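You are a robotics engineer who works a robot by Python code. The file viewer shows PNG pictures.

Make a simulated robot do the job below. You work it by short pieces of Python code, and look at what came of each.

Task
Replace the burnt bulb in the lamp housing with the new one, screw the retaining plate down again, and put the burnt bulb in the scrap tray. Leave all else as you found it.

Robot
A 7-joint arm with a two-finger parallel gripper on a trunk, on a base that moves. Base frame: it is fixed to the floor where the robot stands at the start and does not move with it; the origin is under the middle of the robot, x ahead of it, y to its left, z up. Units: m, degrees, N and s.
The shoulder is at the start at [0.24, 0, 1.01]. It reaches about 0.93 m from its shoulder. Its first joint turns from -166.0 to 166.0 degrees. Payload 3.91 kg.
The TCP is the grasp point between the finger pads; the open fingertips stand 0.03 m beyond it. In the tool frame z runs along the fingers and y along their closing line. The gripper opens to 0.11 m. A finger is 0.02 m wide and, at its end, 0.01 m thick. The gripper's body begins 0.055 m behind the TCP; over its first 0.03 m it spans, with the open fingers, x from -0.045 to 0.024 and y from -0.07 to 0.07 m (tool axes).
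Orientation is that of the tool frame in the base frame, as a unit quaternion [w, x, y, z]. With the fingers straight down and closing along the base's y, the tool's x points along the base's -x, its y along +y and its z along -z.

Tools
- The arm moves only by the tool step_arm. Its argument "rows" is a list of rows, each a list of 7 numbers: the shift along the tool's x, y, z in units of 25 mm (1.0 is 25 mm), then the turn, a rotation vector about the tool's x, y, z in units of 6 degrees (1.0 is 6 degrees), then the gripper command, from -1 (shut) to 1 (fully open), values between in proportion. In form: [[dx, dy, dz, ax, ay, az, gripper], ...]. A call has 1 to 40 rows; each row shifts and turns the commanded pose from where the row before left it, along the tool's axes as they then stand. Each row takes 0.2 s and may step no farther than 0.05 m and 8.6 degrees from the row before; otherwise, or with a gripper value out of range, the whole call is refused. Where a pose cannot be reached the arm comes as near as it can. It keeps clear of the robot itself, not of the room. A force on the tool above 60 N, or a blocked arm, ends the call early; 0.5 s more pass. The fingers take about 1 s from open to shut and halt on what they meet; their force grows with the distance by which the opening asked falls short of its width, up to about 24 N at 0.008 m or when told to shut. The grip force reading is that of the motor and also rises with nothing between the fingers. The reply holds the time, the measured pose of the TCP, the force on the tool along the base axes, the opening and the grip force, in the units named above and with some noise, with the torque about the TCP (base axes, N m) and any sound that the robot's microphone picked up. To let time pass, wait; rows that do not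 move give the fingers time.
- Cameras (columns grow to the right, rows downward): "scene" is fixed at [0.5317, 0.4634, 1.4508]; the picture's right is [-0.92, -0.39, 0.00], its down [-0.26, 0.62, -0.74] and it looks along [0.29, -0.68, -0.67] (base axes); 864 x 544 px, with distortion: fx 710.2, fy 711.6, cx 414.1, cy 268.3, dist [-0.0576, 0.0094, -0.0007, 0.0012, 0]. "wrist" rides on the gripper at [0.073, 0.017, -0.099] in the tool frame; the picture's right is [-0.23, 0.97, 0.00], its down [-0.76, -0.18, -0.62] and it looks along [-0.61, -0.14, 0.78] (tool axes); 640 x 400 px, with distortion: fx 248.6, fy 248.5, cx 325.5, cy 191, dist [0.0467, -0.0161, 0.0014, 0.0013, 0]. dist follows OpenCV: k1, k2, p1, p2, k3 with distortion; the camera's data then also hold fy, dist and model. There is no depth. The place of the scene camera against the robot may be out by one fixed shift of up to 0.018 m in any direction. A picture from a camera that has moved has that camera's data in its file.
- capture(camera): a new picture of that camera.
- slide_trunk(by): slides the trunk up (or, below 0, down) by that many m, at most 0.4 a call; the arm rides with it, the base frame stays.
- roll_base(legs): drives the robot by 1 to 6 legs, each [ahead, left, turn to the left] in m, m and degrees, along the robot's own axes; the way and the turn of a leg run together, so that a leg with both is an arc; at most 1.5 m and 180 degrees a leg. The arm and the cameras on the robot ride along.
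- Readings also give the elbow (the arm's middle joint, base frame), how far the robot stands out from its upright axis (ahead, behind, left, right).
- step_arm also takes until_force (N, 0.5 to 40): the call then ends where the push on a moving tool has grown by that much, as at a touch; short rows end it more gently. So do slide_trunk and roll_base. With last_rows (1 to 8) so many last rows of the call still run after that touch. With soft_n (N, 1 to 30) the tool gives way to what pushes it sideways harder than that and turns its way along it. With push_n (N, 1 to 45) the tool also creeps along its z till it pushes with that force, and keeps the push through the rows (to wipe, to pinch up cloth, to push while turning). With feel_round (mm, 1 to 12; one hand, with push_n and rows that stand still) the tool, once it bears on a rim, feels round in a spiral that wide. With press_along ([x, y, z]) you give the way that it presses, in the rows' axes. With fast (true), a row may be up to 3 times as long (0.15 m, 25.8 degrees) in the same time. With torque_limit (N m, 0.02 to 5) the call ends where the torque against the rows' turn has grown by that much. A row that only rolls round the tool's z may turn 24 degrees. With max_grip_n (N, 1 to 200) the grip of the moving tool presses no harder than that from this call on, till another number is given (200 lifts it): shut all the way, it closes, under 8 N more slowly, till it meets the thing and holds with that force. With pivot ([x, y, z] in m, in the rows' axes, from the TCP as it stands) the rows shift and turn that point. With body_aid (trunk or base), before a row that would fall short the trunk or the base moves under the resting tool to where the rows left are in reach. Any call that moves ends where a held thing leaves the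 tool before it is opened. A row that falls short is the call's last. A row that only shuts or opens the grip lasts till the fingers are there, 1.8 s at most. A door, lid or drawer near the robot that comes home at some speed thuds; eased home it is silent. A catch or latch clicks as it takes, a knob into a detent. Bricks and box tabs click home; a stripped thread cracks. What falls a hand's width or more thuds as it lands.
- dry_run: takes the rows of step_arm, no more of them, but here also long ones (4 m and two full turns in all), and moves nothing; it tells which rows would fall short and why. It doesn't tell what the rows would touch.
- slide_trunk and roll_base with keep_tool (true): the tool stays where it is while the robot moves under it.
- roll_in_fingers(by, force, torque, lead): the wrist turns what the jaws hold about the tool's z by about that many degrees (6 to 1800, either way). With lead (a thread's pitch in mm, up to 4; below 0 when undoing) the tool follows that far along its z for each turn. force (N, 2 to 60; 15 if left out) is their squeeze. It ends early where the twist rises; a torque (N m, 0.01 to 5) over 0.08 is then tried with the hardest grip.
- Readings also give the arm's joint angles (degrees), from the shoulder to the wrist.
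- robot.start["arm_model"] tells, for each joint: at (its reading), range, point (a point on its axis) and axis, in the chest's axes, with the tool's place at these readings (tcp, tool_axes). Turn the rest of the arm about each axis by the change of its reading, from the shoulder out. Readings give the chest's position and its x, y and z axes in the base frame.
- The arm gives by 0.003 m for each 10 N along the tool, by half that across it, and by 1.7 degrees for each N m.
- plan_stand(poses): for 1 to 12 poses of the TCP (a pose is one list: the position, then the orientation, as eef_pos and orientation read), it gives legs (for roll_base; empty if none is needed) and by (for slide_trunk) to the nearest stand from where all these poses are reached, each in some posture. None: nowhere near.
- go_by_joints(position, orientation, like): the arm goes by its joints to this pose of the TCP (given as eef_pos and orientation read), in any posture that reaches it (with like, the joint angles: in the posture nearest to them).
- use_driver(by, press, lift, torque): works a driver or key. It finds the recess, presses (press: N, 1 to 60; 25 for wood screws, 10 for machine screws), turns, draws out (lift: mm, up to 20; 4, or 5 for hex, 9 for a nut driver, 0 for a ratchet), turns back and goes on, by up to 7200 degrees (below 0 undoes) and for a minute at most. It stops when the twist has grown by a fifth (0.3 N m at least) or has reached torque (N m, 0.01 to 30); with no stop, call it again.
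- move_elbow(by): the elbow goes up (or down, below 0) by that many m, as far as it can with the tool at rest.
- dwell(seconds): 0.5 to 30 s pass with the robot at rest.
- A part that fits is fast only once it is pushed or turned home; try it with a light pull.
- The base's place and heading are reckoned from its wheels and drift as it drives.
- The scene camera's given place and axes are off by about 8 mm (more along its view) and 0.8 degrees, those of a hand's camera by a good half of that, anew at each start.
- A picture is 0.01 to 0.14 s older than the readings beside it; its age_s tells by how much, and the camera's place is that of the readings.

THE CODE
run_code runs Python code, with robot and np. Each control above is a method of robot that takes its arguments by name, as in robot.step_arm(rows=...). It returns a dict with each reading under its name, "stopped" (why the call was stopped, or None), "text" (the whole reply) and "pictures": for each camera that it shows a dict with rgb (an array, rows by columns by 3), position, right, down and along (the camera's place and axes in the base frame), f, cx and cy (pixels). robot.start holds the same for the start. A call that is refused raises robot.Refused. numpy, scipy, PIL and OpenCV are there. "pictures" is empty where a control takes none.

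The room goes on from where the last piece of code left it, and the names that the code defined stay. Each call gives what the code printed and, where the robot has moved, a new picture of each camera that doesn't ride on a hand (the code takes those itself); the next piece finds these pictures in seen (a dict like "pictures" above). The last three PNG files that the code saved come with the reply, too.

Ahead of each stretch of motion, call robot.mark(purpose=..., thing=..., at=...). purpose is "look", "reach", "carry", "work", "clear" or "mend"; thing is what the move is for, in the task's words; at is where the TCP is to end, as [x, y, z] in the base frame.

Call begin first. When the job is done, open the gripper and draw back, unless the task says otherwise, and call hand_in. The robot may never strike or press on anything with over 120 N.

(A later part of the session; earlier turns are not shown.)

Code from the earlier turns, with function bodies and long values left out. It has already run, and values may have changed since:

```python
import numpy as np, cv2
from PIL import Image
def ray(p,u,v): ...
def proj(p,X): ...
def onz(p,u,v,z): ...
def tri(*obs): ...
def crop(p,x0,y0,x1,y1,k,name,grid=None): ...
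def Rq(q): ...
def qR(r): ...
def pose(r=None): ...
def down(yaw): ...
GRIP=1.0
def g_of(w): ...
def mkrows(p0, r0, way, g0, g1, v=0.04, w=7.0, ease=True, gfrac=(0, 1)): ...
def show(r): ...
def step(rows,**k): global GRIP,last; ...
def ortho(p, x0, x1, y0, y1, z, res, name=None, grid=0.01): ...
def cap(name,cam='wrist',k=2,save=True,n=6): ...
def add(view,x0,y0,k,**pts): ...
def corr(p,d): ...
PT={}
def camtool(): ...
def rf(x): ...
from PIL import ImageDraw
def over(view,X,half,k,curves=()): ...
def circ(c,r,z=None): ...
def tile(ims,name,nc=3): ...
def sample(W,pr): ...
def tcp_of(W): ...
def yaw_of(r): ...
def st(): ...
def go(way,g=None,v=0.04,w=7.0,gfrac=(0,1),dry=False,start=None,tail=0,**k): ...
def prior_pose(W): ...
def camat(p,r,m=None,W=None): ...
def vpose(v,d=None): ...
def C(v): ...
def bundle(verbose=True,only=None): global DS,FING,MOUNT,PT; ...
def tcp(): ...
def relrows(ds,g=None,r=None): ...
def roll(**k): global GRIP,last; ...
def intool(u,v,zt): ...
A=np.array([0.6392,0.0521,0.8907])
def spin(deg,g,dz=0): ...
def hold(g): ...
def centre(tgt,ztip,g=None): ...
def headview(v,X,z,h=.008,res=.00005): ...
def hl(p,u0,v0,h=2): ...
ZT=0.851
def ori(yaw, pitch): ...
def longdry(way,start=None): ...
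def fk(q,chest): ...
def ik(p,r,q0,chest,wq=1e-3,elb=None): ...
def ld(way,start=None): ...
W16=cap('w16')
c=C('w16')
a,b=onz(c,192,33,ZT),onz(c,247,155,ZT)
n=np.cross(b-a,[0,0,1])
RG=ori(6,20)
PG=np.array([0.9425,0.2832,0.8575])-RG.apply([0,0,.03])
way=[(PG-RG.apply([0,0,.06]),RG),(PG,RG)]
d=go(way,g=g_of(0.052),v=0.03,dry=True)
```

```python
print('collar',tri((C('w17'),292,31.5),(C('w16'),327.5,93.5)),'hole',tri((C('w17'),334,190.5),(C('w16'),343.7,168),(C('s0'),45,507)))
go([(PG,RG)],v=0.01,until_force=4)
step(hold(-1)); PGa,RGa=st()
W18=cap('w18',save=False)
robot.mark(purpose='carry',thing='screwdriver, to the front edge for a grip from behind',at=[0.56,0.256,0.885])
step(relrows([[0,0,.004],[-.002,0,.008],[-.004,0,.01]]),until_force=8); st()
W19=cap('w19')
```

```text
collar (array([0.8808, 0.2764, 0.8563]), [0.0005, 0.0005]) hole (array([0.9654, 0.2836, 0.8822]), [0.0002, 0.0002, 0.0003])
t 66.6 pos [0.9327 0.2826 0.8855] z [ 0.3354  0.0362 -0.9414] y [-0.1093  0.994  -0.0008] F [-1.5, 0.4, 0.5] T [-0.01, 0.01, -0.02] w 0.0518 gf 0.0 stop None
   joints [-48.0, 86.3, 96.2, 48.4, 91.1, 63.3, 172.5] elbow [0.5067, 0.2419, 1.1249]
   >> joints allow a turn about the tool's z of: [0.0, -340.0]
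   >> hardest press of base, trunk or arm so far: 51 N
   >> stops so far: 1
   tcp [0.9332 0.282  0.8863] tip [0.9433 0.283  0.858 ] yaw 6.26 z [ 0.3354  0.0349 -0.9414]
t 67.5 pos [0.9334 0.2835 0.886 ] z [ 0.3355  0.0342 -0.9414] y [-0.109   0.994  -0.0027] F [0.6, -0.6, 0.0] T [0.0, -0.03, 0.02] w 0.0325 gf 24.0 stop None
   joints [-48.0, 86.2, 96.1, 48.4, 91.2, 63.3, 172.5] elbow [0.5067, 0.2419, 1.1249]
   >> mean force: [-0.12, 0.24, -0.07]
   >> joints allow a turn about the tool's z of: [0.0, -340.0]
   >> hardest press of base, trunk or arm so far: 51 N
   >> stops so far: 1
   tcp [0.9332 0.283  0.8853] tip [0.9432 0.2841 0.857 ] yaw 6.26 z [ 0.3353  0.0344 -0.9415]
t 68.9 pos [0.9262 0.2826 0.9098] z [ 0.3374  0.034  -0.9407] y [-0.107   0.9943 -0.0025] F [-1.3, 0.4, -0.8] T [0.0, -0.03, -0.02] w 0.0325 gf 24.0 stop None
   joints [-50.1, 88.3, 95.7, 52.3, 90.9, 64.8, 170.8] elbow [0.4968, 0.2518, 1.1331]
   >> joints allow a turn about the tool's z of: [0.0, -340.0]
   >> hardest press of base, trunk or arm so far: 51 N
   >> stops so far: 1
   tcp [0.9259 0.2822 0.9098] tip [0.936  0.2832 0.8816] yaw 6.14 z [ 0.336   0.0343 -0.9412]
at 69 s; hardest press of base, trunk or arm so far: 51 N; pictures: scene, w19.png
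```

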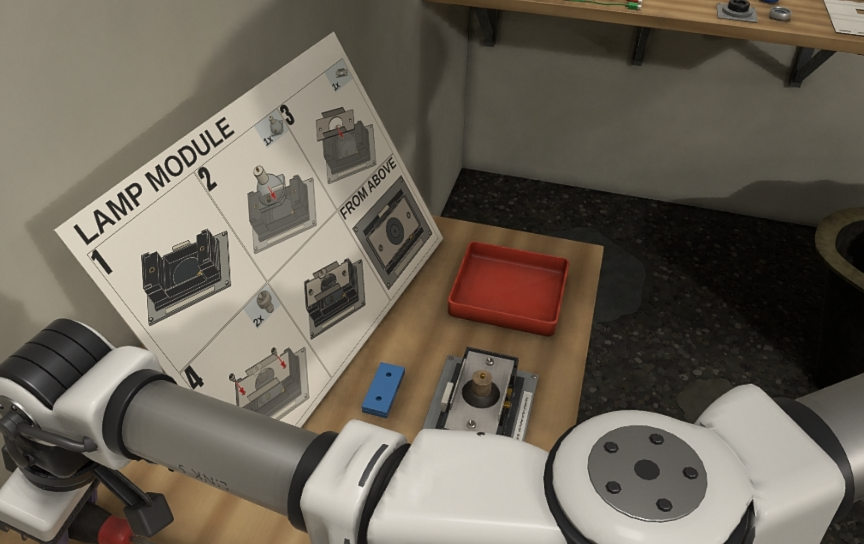

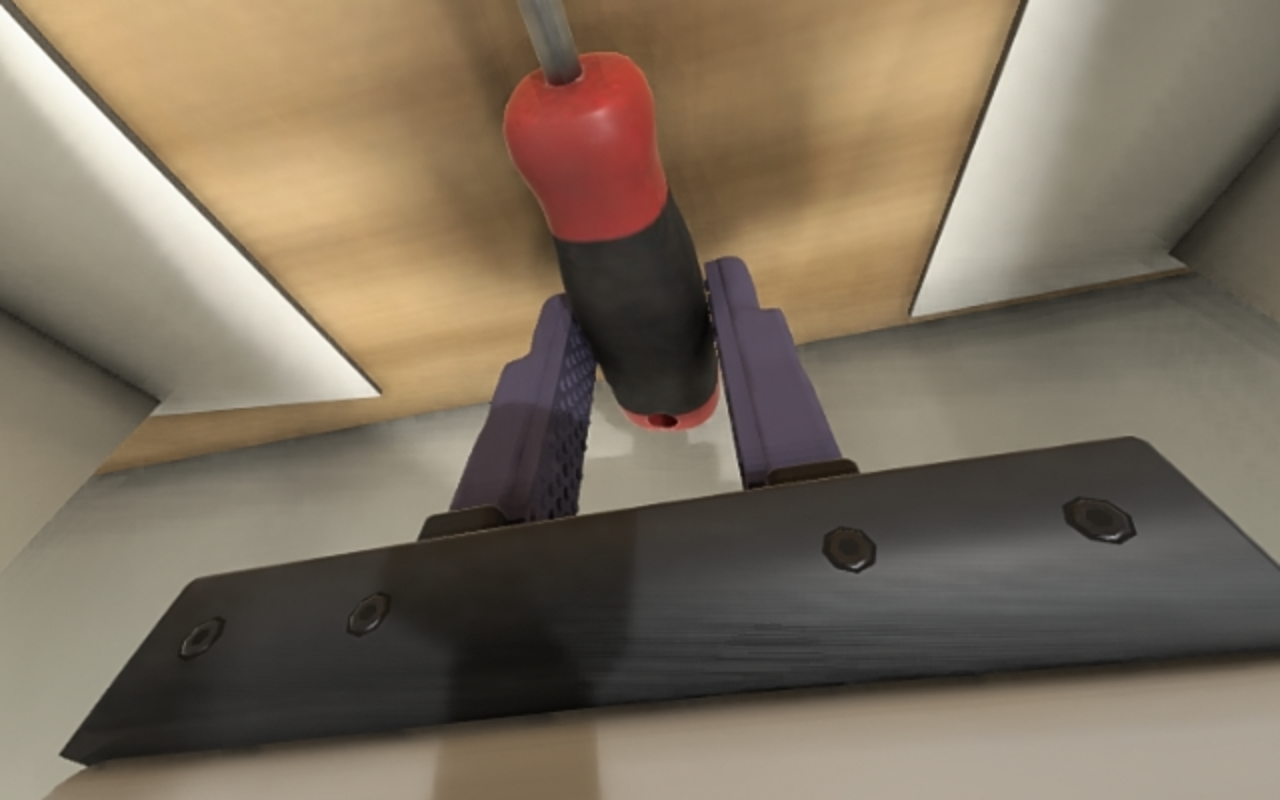

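```python
print('grasp pose',PGa,qR(RGa))
go([([0.905,0.280,0.96],RG),([0.86,0.275,1.0],ori(12,20))])
last=robot.roll_base(legs=[[-0.18,0,0]]); show(last); st(); print(last['robot x, y, heading'],last['chest position'])
W20=cap('w20')
```

```text
grasp pose [0.9332 0.283  0.8853] [np.float64(0.1708497809377944), np.float64(-0.05398961095557968), np.float64(0.9837834531482964), np.float64(0.008098862511885076)]
t 70.1 pos [0.8601 0.2745 0.9992] z [ 0.3373  0.0679 -0.9389] y [-0.2112  0.9774 -0.0052] F [-0.4, -0.7, -0.6] T [0.03, -0.06, 0.0] w 0.0325 gf 24.1 stop None
   joints [-63.4, 97.6, 93.4, 76.0, 90.2, 70.1, 153.9] elbow [0.4302, 0.2992, 1.1964]
   >> joints allow a turn about the tool's z of: [10.0, -330.0]
   >> hardest press of base, trunk or arm so far: 51 N
   >> stops so far: 1
   tcp [0.8601 0.2741 0.999 ] tip [0.8702 0.2761 0.9709] yaw 12.20 z [ 0.3375  0.0674 -0.9389]
t 72.1 pos [0.6838 0.2741 0.9984] z [ 0.3378  0.0652 -0.939 ] y [-0.207   0.9783 -0.0065] F [-0.3, -0.5, -0.9] T [0.01, -0.03, -0.01] w 0.0325 gf 24.0 stop None
   joints [-63.4, 97.5, 93.4, 75.8, 90.2, 70.1, 154.1] elbow [0.2569, 0.3027, 1.196]
   >> hardest press of base, trunk or arm so far: 51 N
   >> stops so far: 1
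   tcp [0.6846 0.2733 0.9981] tip [0.6947 0.2753 0.9699] yaw 11.93 z [ 0.3376  0.0651 -0.939 ]
[-0.1795, 0.0031, 0.0] [-0.0354, -0.0005, 1.1506]
at 72 s; hardest press of base, trunk or arm so far: 51 N; pictures: scene, w20.png
```

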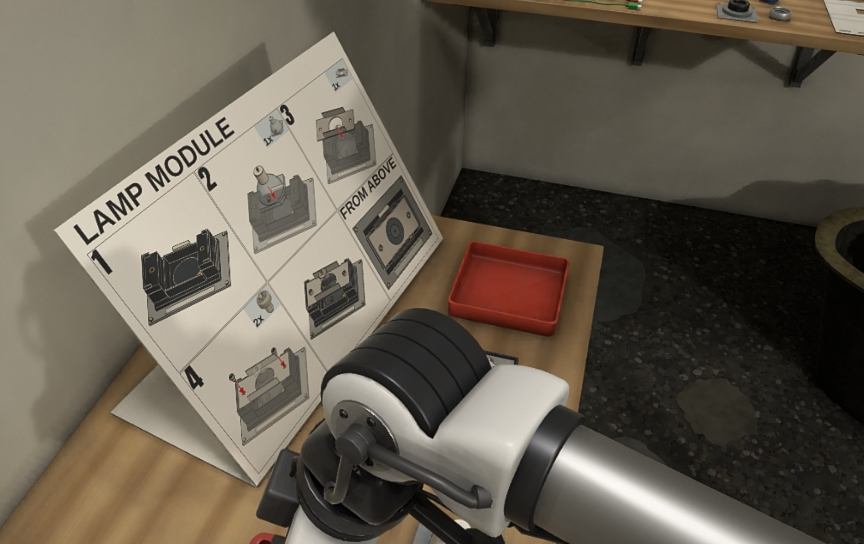

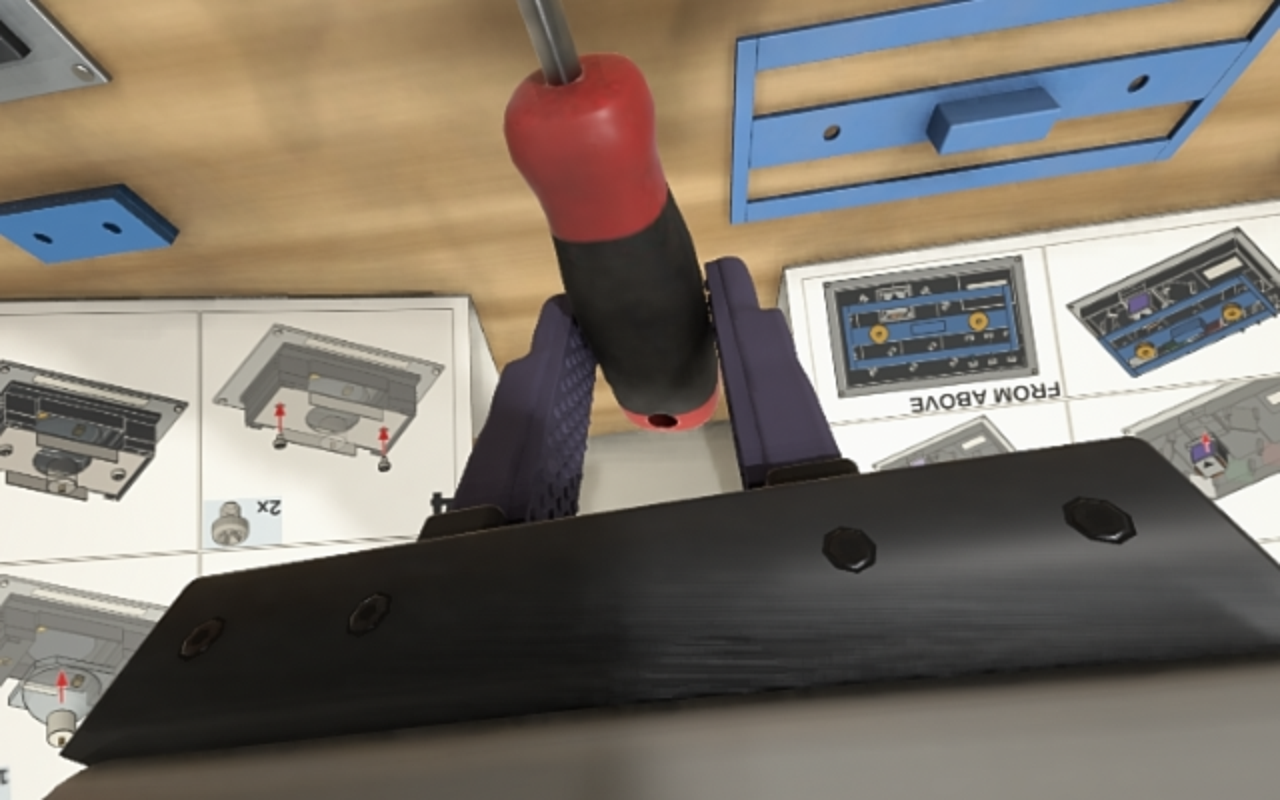

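```python
c=C('w20')
for n,(u,v) in dict(h1=(56.3,113.7),h2=(21.3,118.7),k2=(55.7,39),c2=(41.7,36)).items(): print(n,onz(c,u,v,PT[n][2])-PT[n])
print(onz(c,234.7,148,.8547)-[0.8124,0.1749,0.8547],onz(c,392,134,.8551)-[0.806,0.3628,0.8551])
YP=179
way=[([0.63,0.265,0.995],ori(95,20)),([0.565,0.256,0.96],ori(165,20)),([0.552,0.2555,0.915],ori(YP,20))]
d=go(way,w=8.2,dry=True)
print(ld(way+[([0.552,0.2555,0.885],ori(YP,20)),([0.54,0.2555,0.89],ori(YP,-10)),([0.535,0.2555,0.885],ori(YP,-45)),([0.535,0.2555,0.867],ori(YP,-87)),([0.56,0.254,0.95],ori(YP,-80)),([0.62,0.15,1.08],ori(150,-30)),([0.639,0.052,1.08],ori(110,0))],start=tcp()))
```

```text
h1 [-0.0008  0.0008  0.    ]
h2 [-0.0011  0.0008  0.    ]
k2 [-0.0018  0.0021  0.    ]
c2 [-0.0007  0.0005  0.    ]
[-0.0013  0.001   0.    ] [-0.0019 -0.0003  0.    ]
22 every row is in reach
would fall short: row 7 (row 7: the arm would meet the robot's body; short by 0.002 m and 5.0 degrees; another posture o
at 72 s; hardest press of base, trunk or arm so far: 51 N; pictures: scene
```

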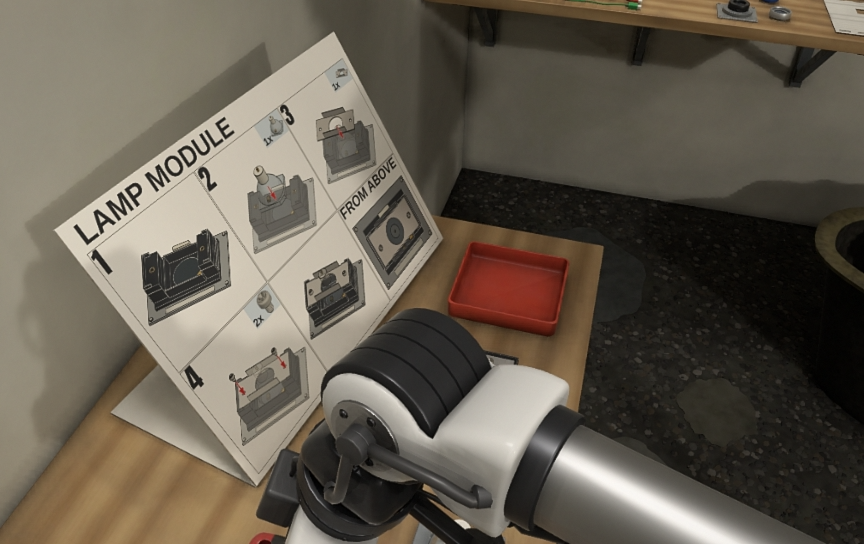

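```python
YP=173; hd=np.array([np.cos(np.radians(YP-180)),np.sin(np.radians(YP-180)),0]); END=np.array([0.511,0.259,0])
def at(s,z): return END+hd*s+[0,0,z]
way=[([0.63,0.265,0.995],ori(95,20)),([0.565,0.256,0.96],ori(160,20)),(at(.042,0.91),ori(YP,20))]
t=ld(way+[(at(.042,0.885),ori(YP,20)),(at(.03,0.89),ori(YP,-10)),(at(.025,0.885),ori(YP,-45)),(at(.025,0.867),ori(YP,-87)),([0.56,0.254,0.95],ori(YP,-80)),([0.62,0.15,1.08],ori(150,-30)),([0.639,0.052,1.08],ori(110,0))],start=tcp()); print(t)
if 'every' in t:
    go(way,w=8.2); W21=cap('w21')
```

```text
every row is in reach
t 76.8 pos [0.5515 0.2527 0.9108] z [-0.3445  0.0404 -0.9379] y [-0.1194 -0.9928  0.0011] F [0.4, -0.3, -0.3] T [0.03, 0.02, 0.01] w 0.0325 gf 23.7 stop None
   joints [-60.3, 95.9, 104.7, 75.6, 78.2, 97.5, -6.7] elbow [0.2689, 0.2936, 1.1741]
   >> joints allow a turn about the tool's z of: [180.0, -170.0]
   >> hardest press of base, trunk or arm so far: 51 N
   >> stops so far: 1
   tcp [0.5514 0.2533 0.9105] tip [0.5411 0.2545 0.8824] yaw 173.13 z [-0.344   0.0417 -0.938 ]
at 77 s; hardest press of base, trunk or arm so far: 51 N; pictures: scene, w21.png
```

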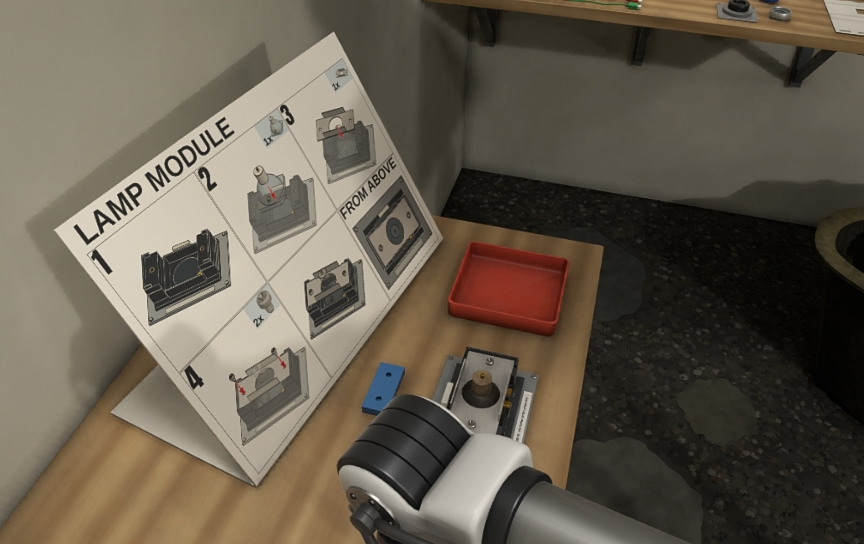

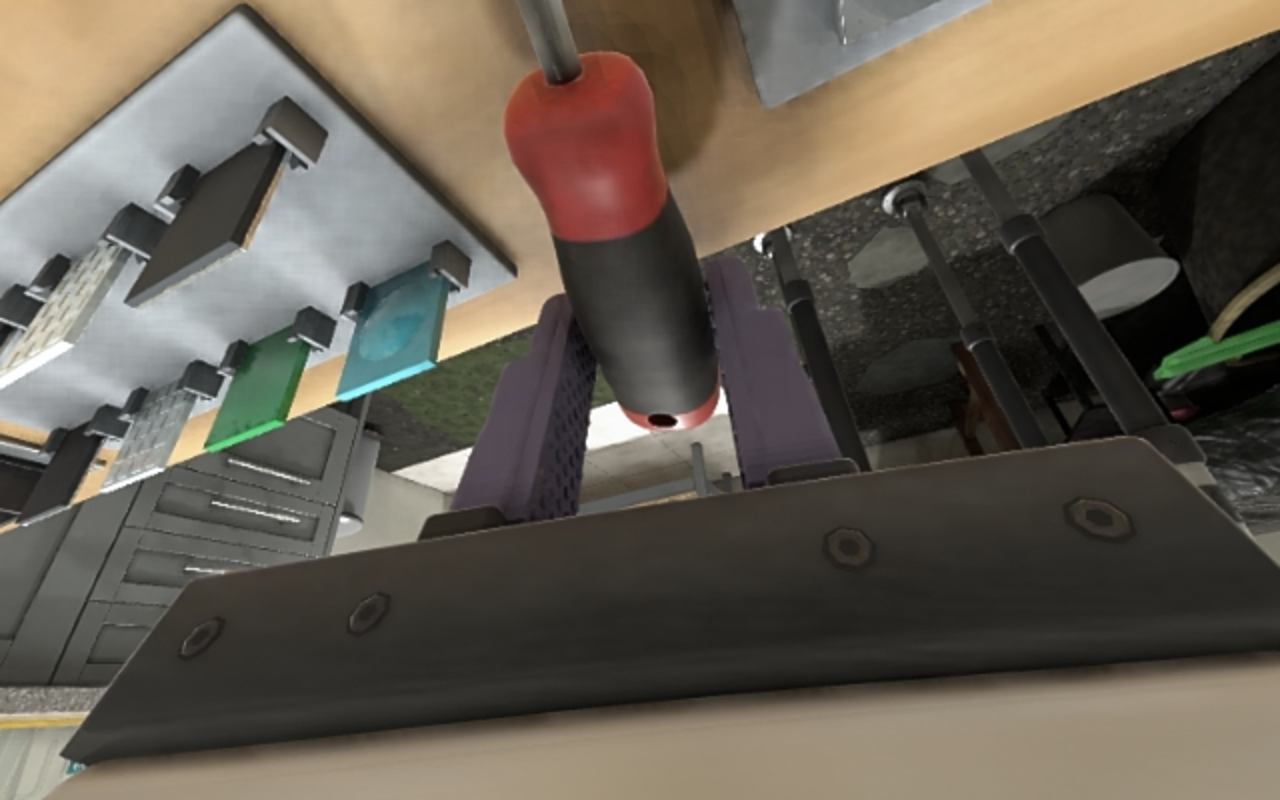

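```python
c=C('w21')
for n,(u,v) in dict(e1=(220,181),e2=(352,127.5),e3=(500,69),rack1=(258,137),rack2=(122,2),stand=(384,54)).items(): print(n,onz(c,u,v,ZT if n[0]=='e' else ZT+.004))
p,r=tcp(); d=at(.042,0)-p; d[2]=0
step(relrows([d+[0,0,-.01],[0,0,-.009]]+[[0,0,-.002]]*6),until_force=2.5); PP,RP=st()
```

```text
e1 [0.5084 0.3551 0.851 ]
e2 [0.5219 0.2386 0.851 ]
e3 [0.5301 0.1527 0.851 ]
rack1 [0.543  0.2971 0.855 ]
rack2 [0.6248 0.304  0.855 ]
stand [0.5665 0.2119 0.855 ]
t 79.1 pos [0.556  0.2545 0.887 ] z [-0.3367  0.0462 -0.9405] y [-0.1225 -0.9925 -0.0049] F [0.2, -0.2, 1.5] T [0.04, 0.02, -0.02] w 0.0325 gf 24.2 stop stopped in row 7: the force on the tool changed by as much as was asked; the commanded pose now lies on the row's line, as far along as the tool got
   joints [-59.7, 93.9, 106.1, 74.7, 79.8, 95.4, -6.4] elbow [0.2719, 0.291, 1.1619]
   >> joints allow a turn about the tool's z of: [170.0, -170.0]
   >> hardest press of base, trunk or arm so far: 51 N
   >> stops so far: 1
   >> stopped in row 7: the force on the tool changed by as much as was asked; the commanded pose now lies on the row's line, as far along as the tool got
   tcp [0.5559 0.2546 0.8862] tip [0.5458 0.256  0.858 ] yaw 173.00 z [-0.3367  0.0458 -0.9405]
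at 79 s; hardest press of base, trunk or arm so far: 51 N; pictures: scene
```

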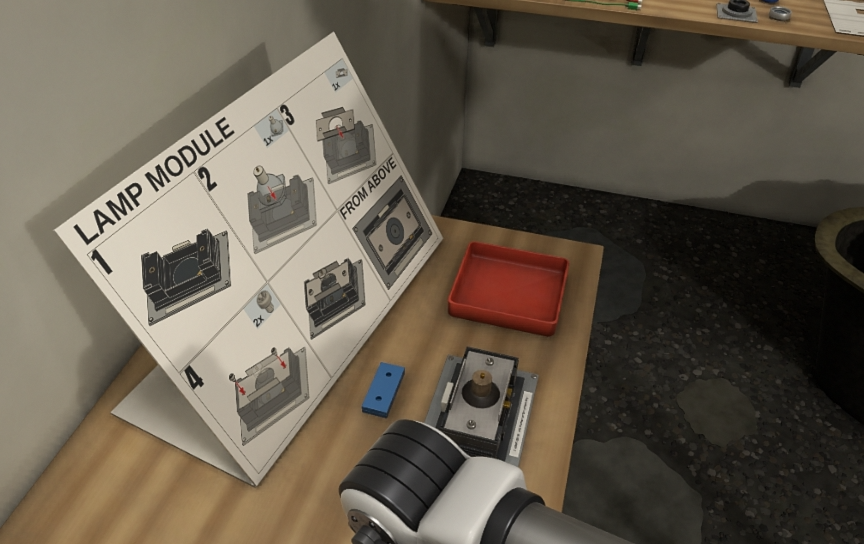

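```python
END=PP-hd*.042; END[2]=0
def arc(pitches,s0=.042,s1=.024):
    out=[]
    for a in pitches:
        f=(20-a)/107; ar=np.radians(abs(a))
        out.append((at(s0+(s1-s0)*f,ZT+.030*np.cos(ar)+.010*np.sin(ar)+.0045),ori(YP,a)))
    return out
robot.mark(purpose='reach',thing='screwdriver, from behind',at=list(at(.024,.867)))
step(hold(g_of(0.046))); W22=cap('w22',save=False)
way=arc([10,0,-10,-20,-30,-40,-50,-60])
d=go(arc([10,0,-10,-20,-30,-40,-50,-60,-70,-80,-87]),w=8,dry=True)
if 'every' in d['text']:
    go(way,w=8); W23=cap('w23')
```

```text
t 79.8 pos [0.5559 0.2545 0.887 ] z [-0.3367  0.0462 -0.9405] y [-0.1225 -0.9925 -0.0049] F [0.6, 0.2, 0.3] T [0.0, -0.01, -0.02] w 0.0458 gf 0.0 stop None
   joints [-59.8, 93.9, 106.1, 74.7, 79.8, 95.4, -6.4] elbow [0.2719, 0.291, 1.1619]
   >> mean force: [0.0, -0.46, 0.24]
   >> joints allow a turn about the tool's z of: [170.0, -170.0]
   >> hardest press of base, trunk or arm so far: 51 N
   >> stops so far: 1
15 every row is in reach
t 82.4 pos [0.5415 0.2558 0.878 ] z [ 0.8599 -0.1038 -0.4997] y [-0.1199 -0.9928 -0.0001] F [-0.6, 1.1, -0.1] T [0.01, 0.0, -0.01] w 0.0458 gf 0.1 stop None
   joints [-105.3, 70.1, 104.2, 115.7, 127.1, 27.3, -15.1] elbow [0.0099, 0.3331, 1.0173]
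   >> joints allow a turn about the tool's z of: [240.0, -200.0]
   >> hardest press of base, trunk or arm so far: 51 N
   >> stops so far: 1
   tcp [0.5417 0.2562 0.879 ] tip [0.5675 0.2531 0.864 ] yaw 173.06 z [ 0.8599 -0.104  -0.4997]
at 82 s; hardest press of base, trunk or arm so far: 51 N; pictures: scene, w23.png
```

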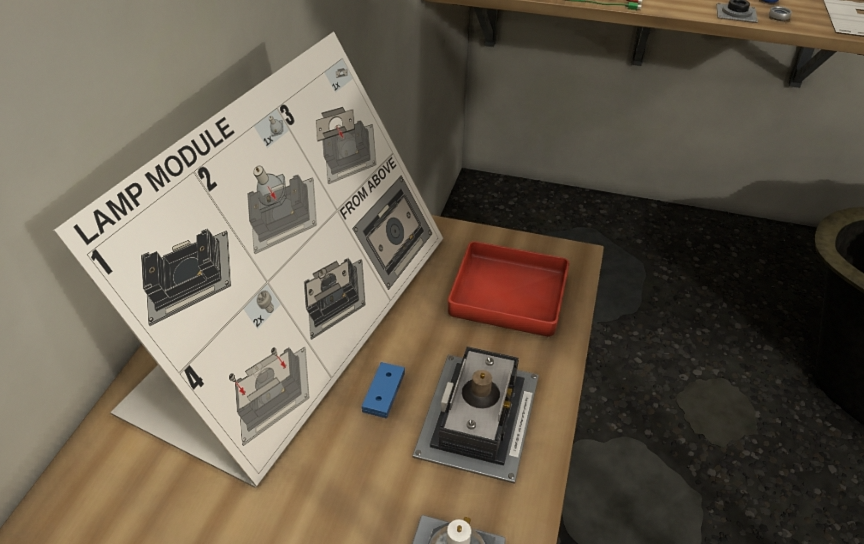

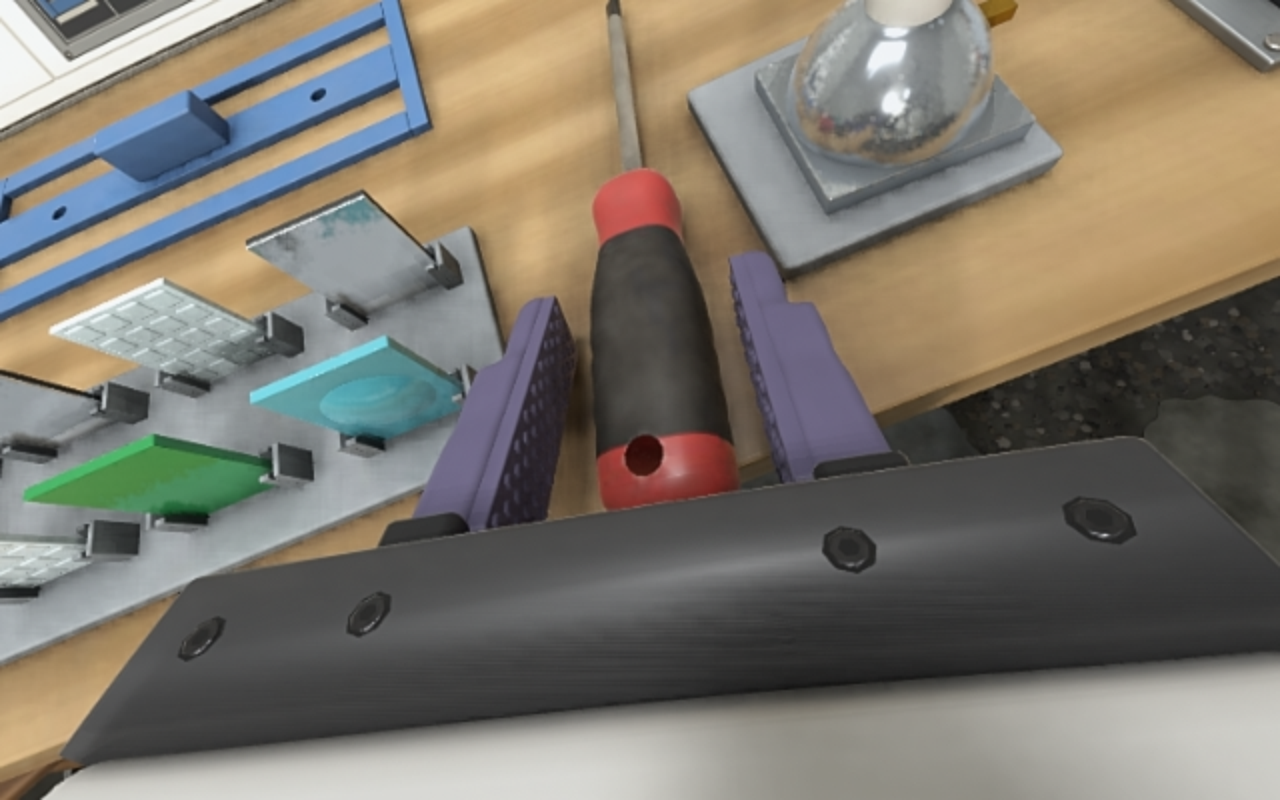

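```python
go(arc([-70,-80])+[(at(.024,.8675),ori(YP,-86.5))],w=7,until_force=6)
W24=cap('w24')
a=crop(W24,290,50,350,130,10,'a.png',10); b=crop(W23,280,0,340,80,10,'a.png',10); tile([a,b],'a.png')
```

```text
t 83.8 pos [0.5373 0.2553 0.8684] z [ 0.9904 -0.1229 -0.0632] y [-0.1226 -0.9924  0.0081] F [-0.3, 0.0, -0.8] T [0.0, -0.01, -0.01] w 0.0458 gf 0.2 stop None
   joints [-111.7, 60.1, 112.9, 109.2, 131.5, -5.2, -5.9] elbow [-0.022, 0.2938, 0.9571]
   >> joints allow a turn about the tool's z of: [200.0, -190.0]
   >> hardest press of base, trunk or arm so far: 51 N
   >> stops so far: 1
   tcp [0.5382 0.2559 0.8685] tip [0.5679 0.2521 0.8667] yaw 172.86 z [ 0.9903 -0.1245 -0.0621]
at 84 s; hardest press of base, trunk or arm so far: 51 N; pictures: scene, w24.png, a.png
```

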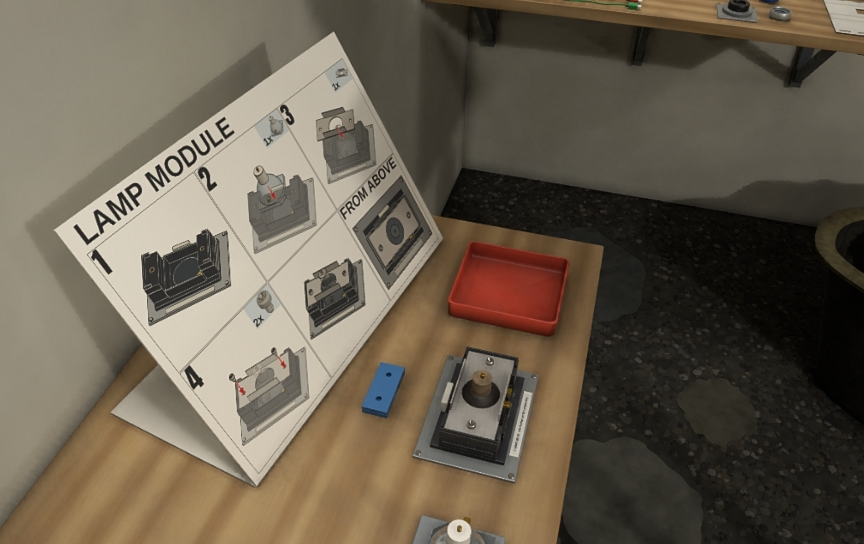

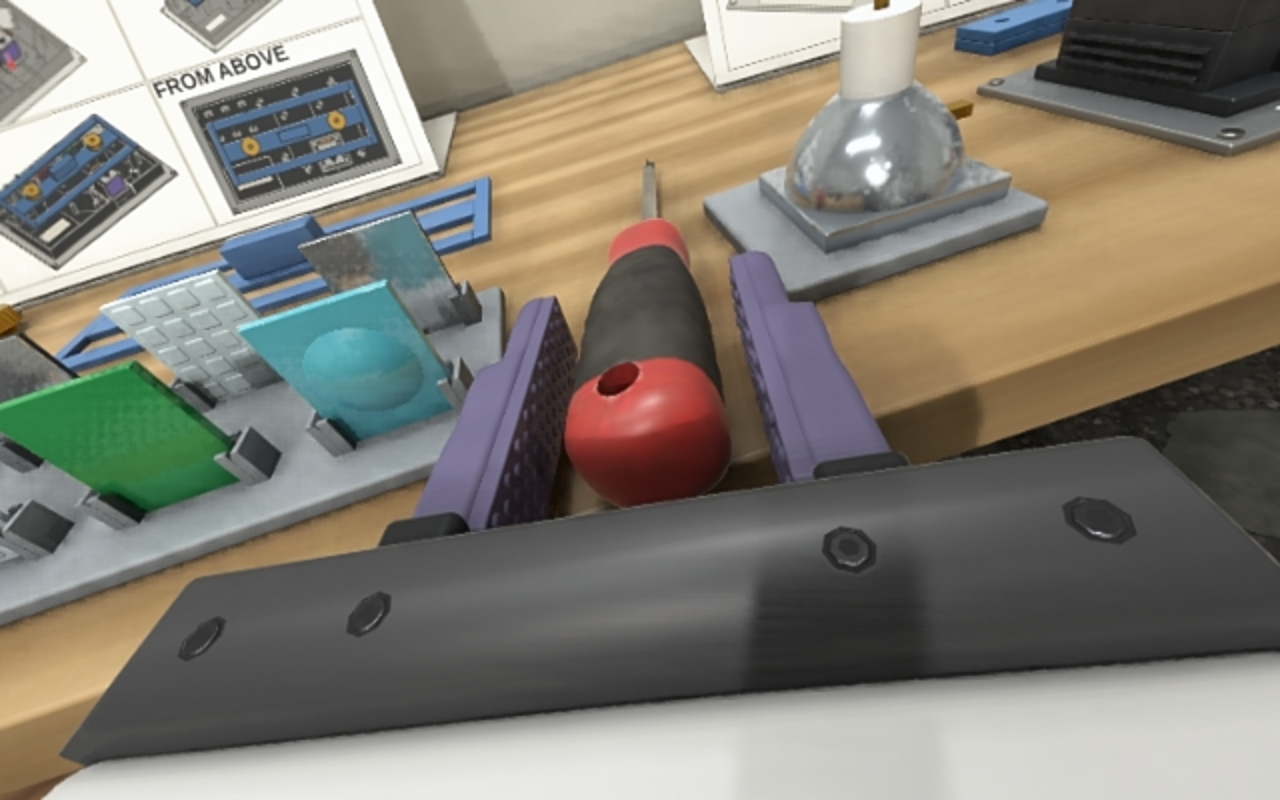

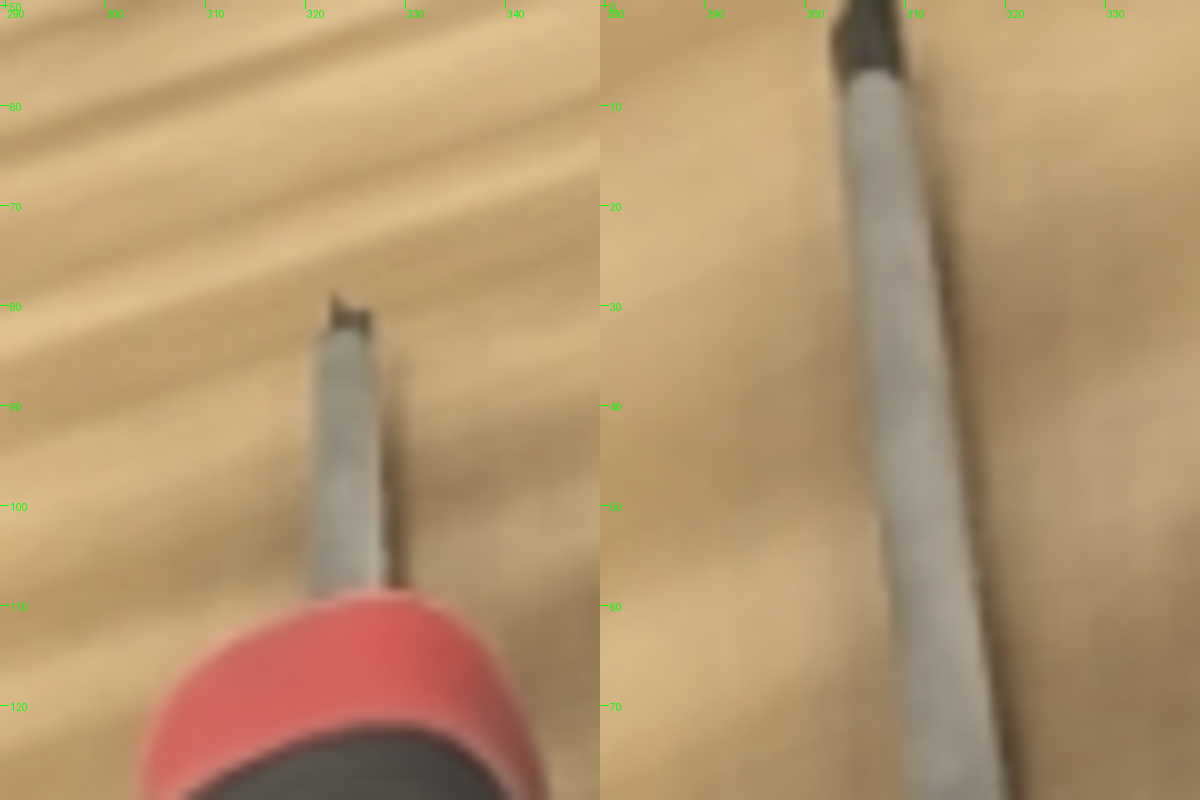

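```python
p,r=vpose('w24')
X,e=tri((C('w24'),324,82),(C('w23'),306.5,6.3)); print('shank top near tip',X,e,r.inv().apply(X-p))
X,e=tri((C('w24'),308.8,189.3),(C('w23'),321.6,227.3)); print('hole',X,e,r.inv().apply(X-p))
# overlay a body of revolution on the tool's axis
prof=[(-.024,.004),(-.020,.011),(-.013,.015),(.005,.0165),(.025,.0155),(.05,.011),(.068,.0125),(.076,.008),(.077,.003),(.165,.003),(.176,.001)]
def drv_curves(p,r,off=(0,0),tilt=(0,0)):
    t=np.linspace(0,2*np.pi,30); return [(p+r.apply(np.c_[off[0]+tilt[0]*z+a*np.cos(t),off[1]+tilt[1]*z+a*np.sin(t),np.full(30,z)]),'lime') for z,a in prof]
tile([over(v,p+r.apply([0,0,.04]),130,4,drv_curves(p,r)) for v in ('w24','w23')],'a.png')
over('w22',p+r.apply([0,0,.04]),130,4,drv_curves(p,r)).save('b.png')
```

```text
shank top near tip [0.6927 0.2362 0.8625] [0.0003, 0.0003] [0.0036 0.0003 0.1558]
hole [0.5219 0.261  0.8822] [0.0003, 0.0003] [ 0.0126 -0.0029 -0.0176]
at 84 s; hardest press of base, trunk or arm so far: 51 N; pictures: b.png
```

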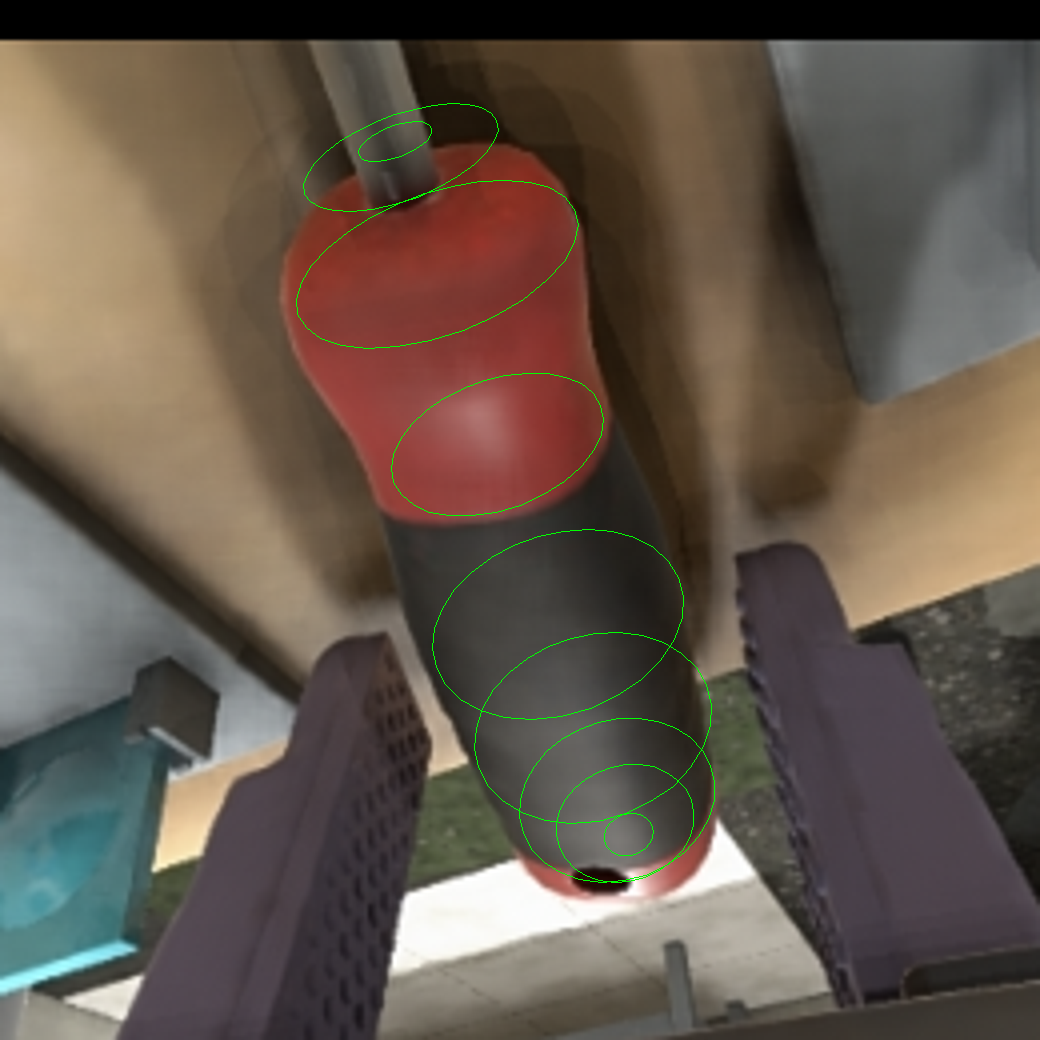

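```python
prof=[(-.028,.004),(-.024,.011),(-.017,.015),(.003,.0165),(.022,.0155),(.045,.011),(.064,.0125),(.071,.008),(.072,.003),(.156,.003),(.172,.001)]
def over(view,X,half,k,curves=()):
    c=C(view); u,v=proj(c,X)[0]; x0=int(round(u))-half;y0=int(round(v))-half
    pad=cv2.copyMakeBorder(c['rgb'],300,300,300,300,0)
    im=Image.fromarray(pad[y0+300:y0+300+2*half,x0+300:x0+300+2*half]).resize((2*half*k,2*half*k),Image.BICUBIC); d=ImageDraw.Draw(im)
    for P,col in curves:
        q=(proj(c,np.array(P))-[x0,y0]+.5)*k; d.line([tuple(a) for a in q],fill=col)
    return im
over('w24',p+r.apply([0,0,.02]),100,6,drv_curves(p,r)).save('c.png')
over('w23',p+r.apply([0,0,.04]),140,4,drv_curves(p,r)).save('d.png')
```

```text
at 84 s; hardest press of base, trunk or arm so far: 51 N; pictures: c.png, d.png
```

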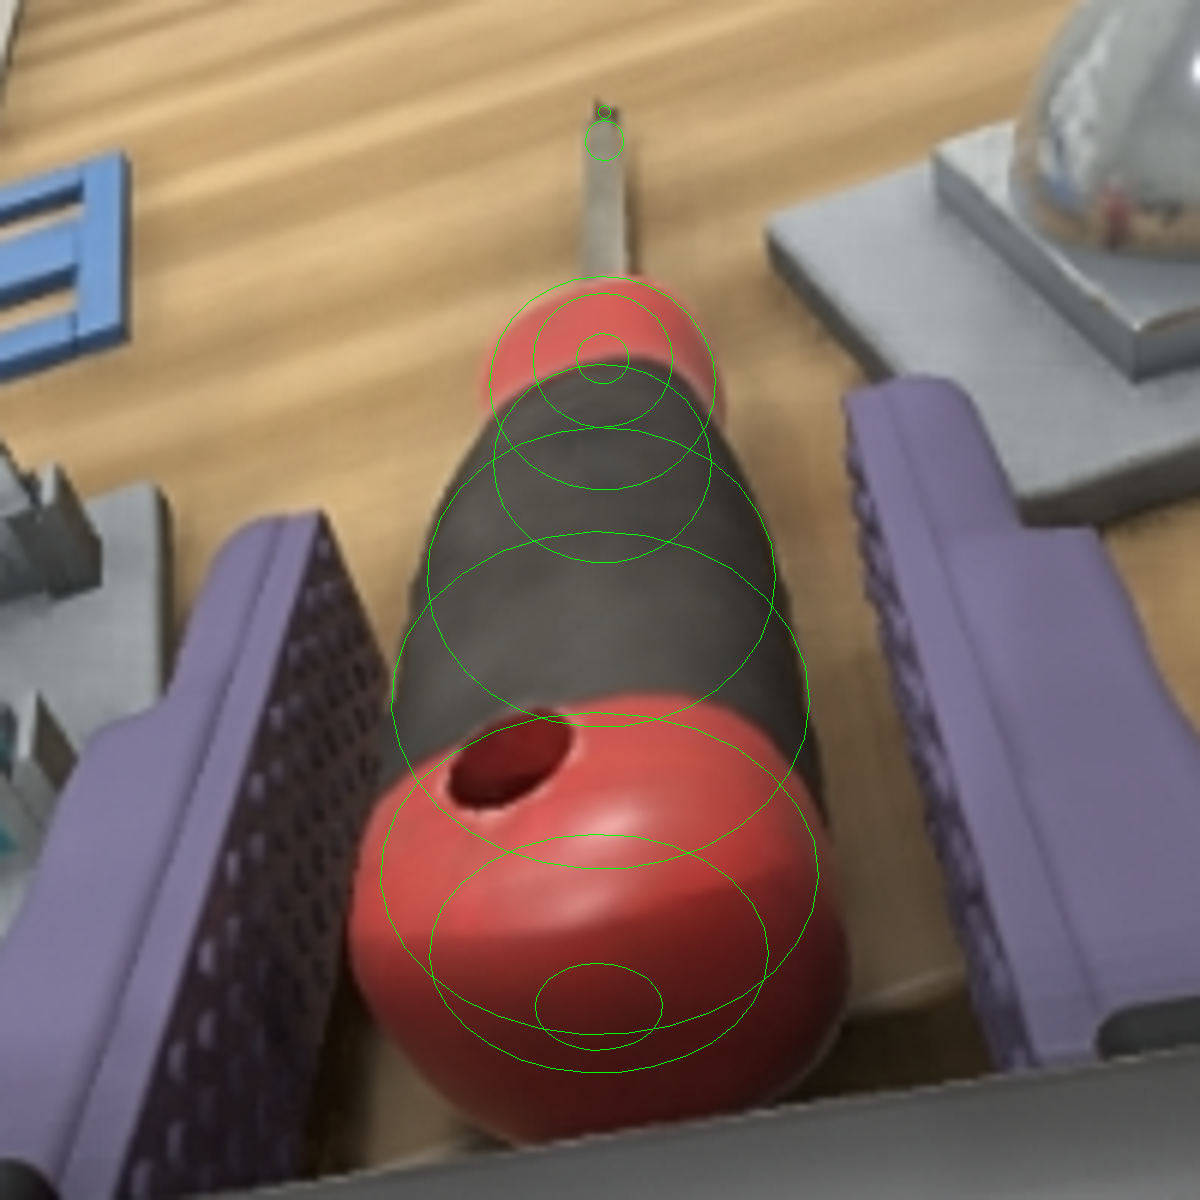

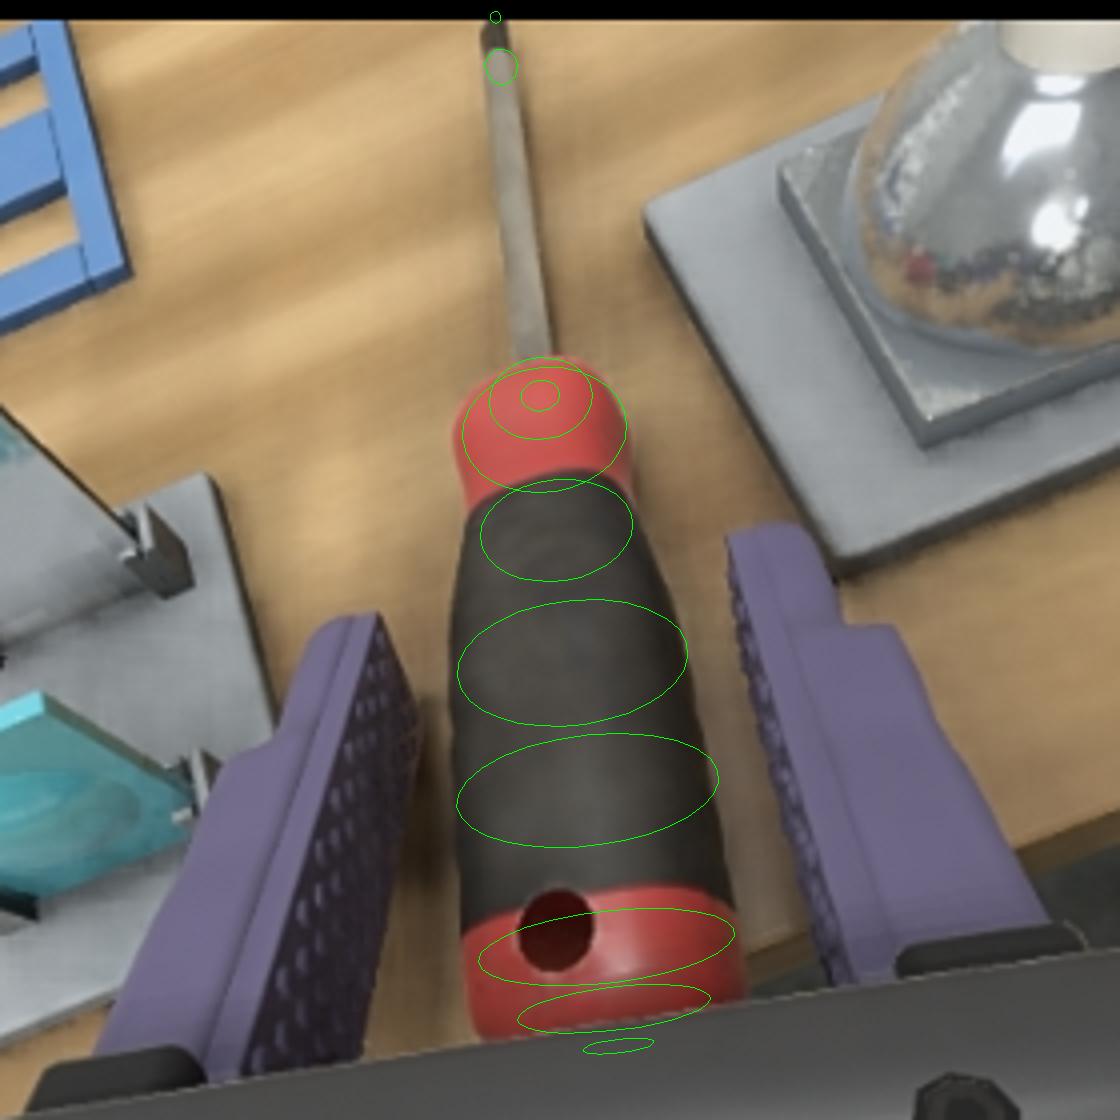

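```python
step([[-0.0013/.025,0,0,0,0.7/6,0,GRIP]]+hold(-1)); PH,RH=st()
W25=cap('w25',save=False)
DR=np.array([-0.001,0.0008,0]); A1=A+DR
robot.mark(purpose='carry',thing='screwdriver, to the left screw',at=[A1[0],A1[1],1.07])
way=[(PH+[0.002,0,0.025],RH),([0.55,0.25,0.955],ori(YP,-80)),([0.58,0.2,1.06],ori(163,-50)),([0.62,0.11,1.105],ori(145,-20)),([A1[0],A1[1],1.085],ori(130,0))]
d=go(way,w=8,dry=True)
if 'every' in d['text']:
    go(way,w=8); W26=cap('w26'); S26=cap('s26','scene',save=False,n=8)
    tile([crop(W26,285,35,365,125,8,'a.png',10),crop(S26,430,350,510,440,8,'a.png',10)],'a.png')
```

```text
t 84.8 pos [0.5374 0.2563 0.8656] z [ 0.9905 -0.1269 -0.0524] y [-0.127  -0.9919  0.0005] F [0.2, 0.4, -1.0] T [0.01, 0.02, 0.02] w 0.0332 gf 23.6 stop None
   joints [-111.7, 59.8, 113.2, 108.8, 131.9, -6.3, -5.5] elbow [-0.0196, 0.2946, 0.9553]
   >> joints allow a turn about the tool's z of: [200.0, -190.0]
   >> hardest press of base, trunk or arm so far: 51 N
   >> stops so far: 1
   tcp [0.5378 0.2559 0.8664] tip [0.5676 0.2522 0.8648] yaw 172.74 z [ 0.9907 -0.1262 -0.0515]
15 every row is in reach
t 88.3 pos [0.6373 0.0545 1.0879] z [ 0.0091 -0.0042 -0.9999] y [-0.7626 -0.6469 -0.0042] F [0.4, -0.3, -0.6] T [-0.03, 0.01, 0.0] w 0.0331 gf 23.7 stop None
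   joints [-47.8, 109.5, 91.7, 81.3, 70.6, 90.9, 16.1] elbow [0.317, 0.2268, 1.2754]
   >> joints allow a turn about the tool's z of: [150.0, -190.0]
   >> hardest press of base, trunk or arm so far: 51 N
   >> stops so far: 1
   tcp [0.6376 0.0543 1.0872] tip [0.6378 0.0542 1.0572] yaw 130.33 z [ 0.0072 -0.0041 -1.    ]
at 88 s; hardest press of base, trunk or arm so far: 51 N; pictures: scene, w26.png, a.png
```

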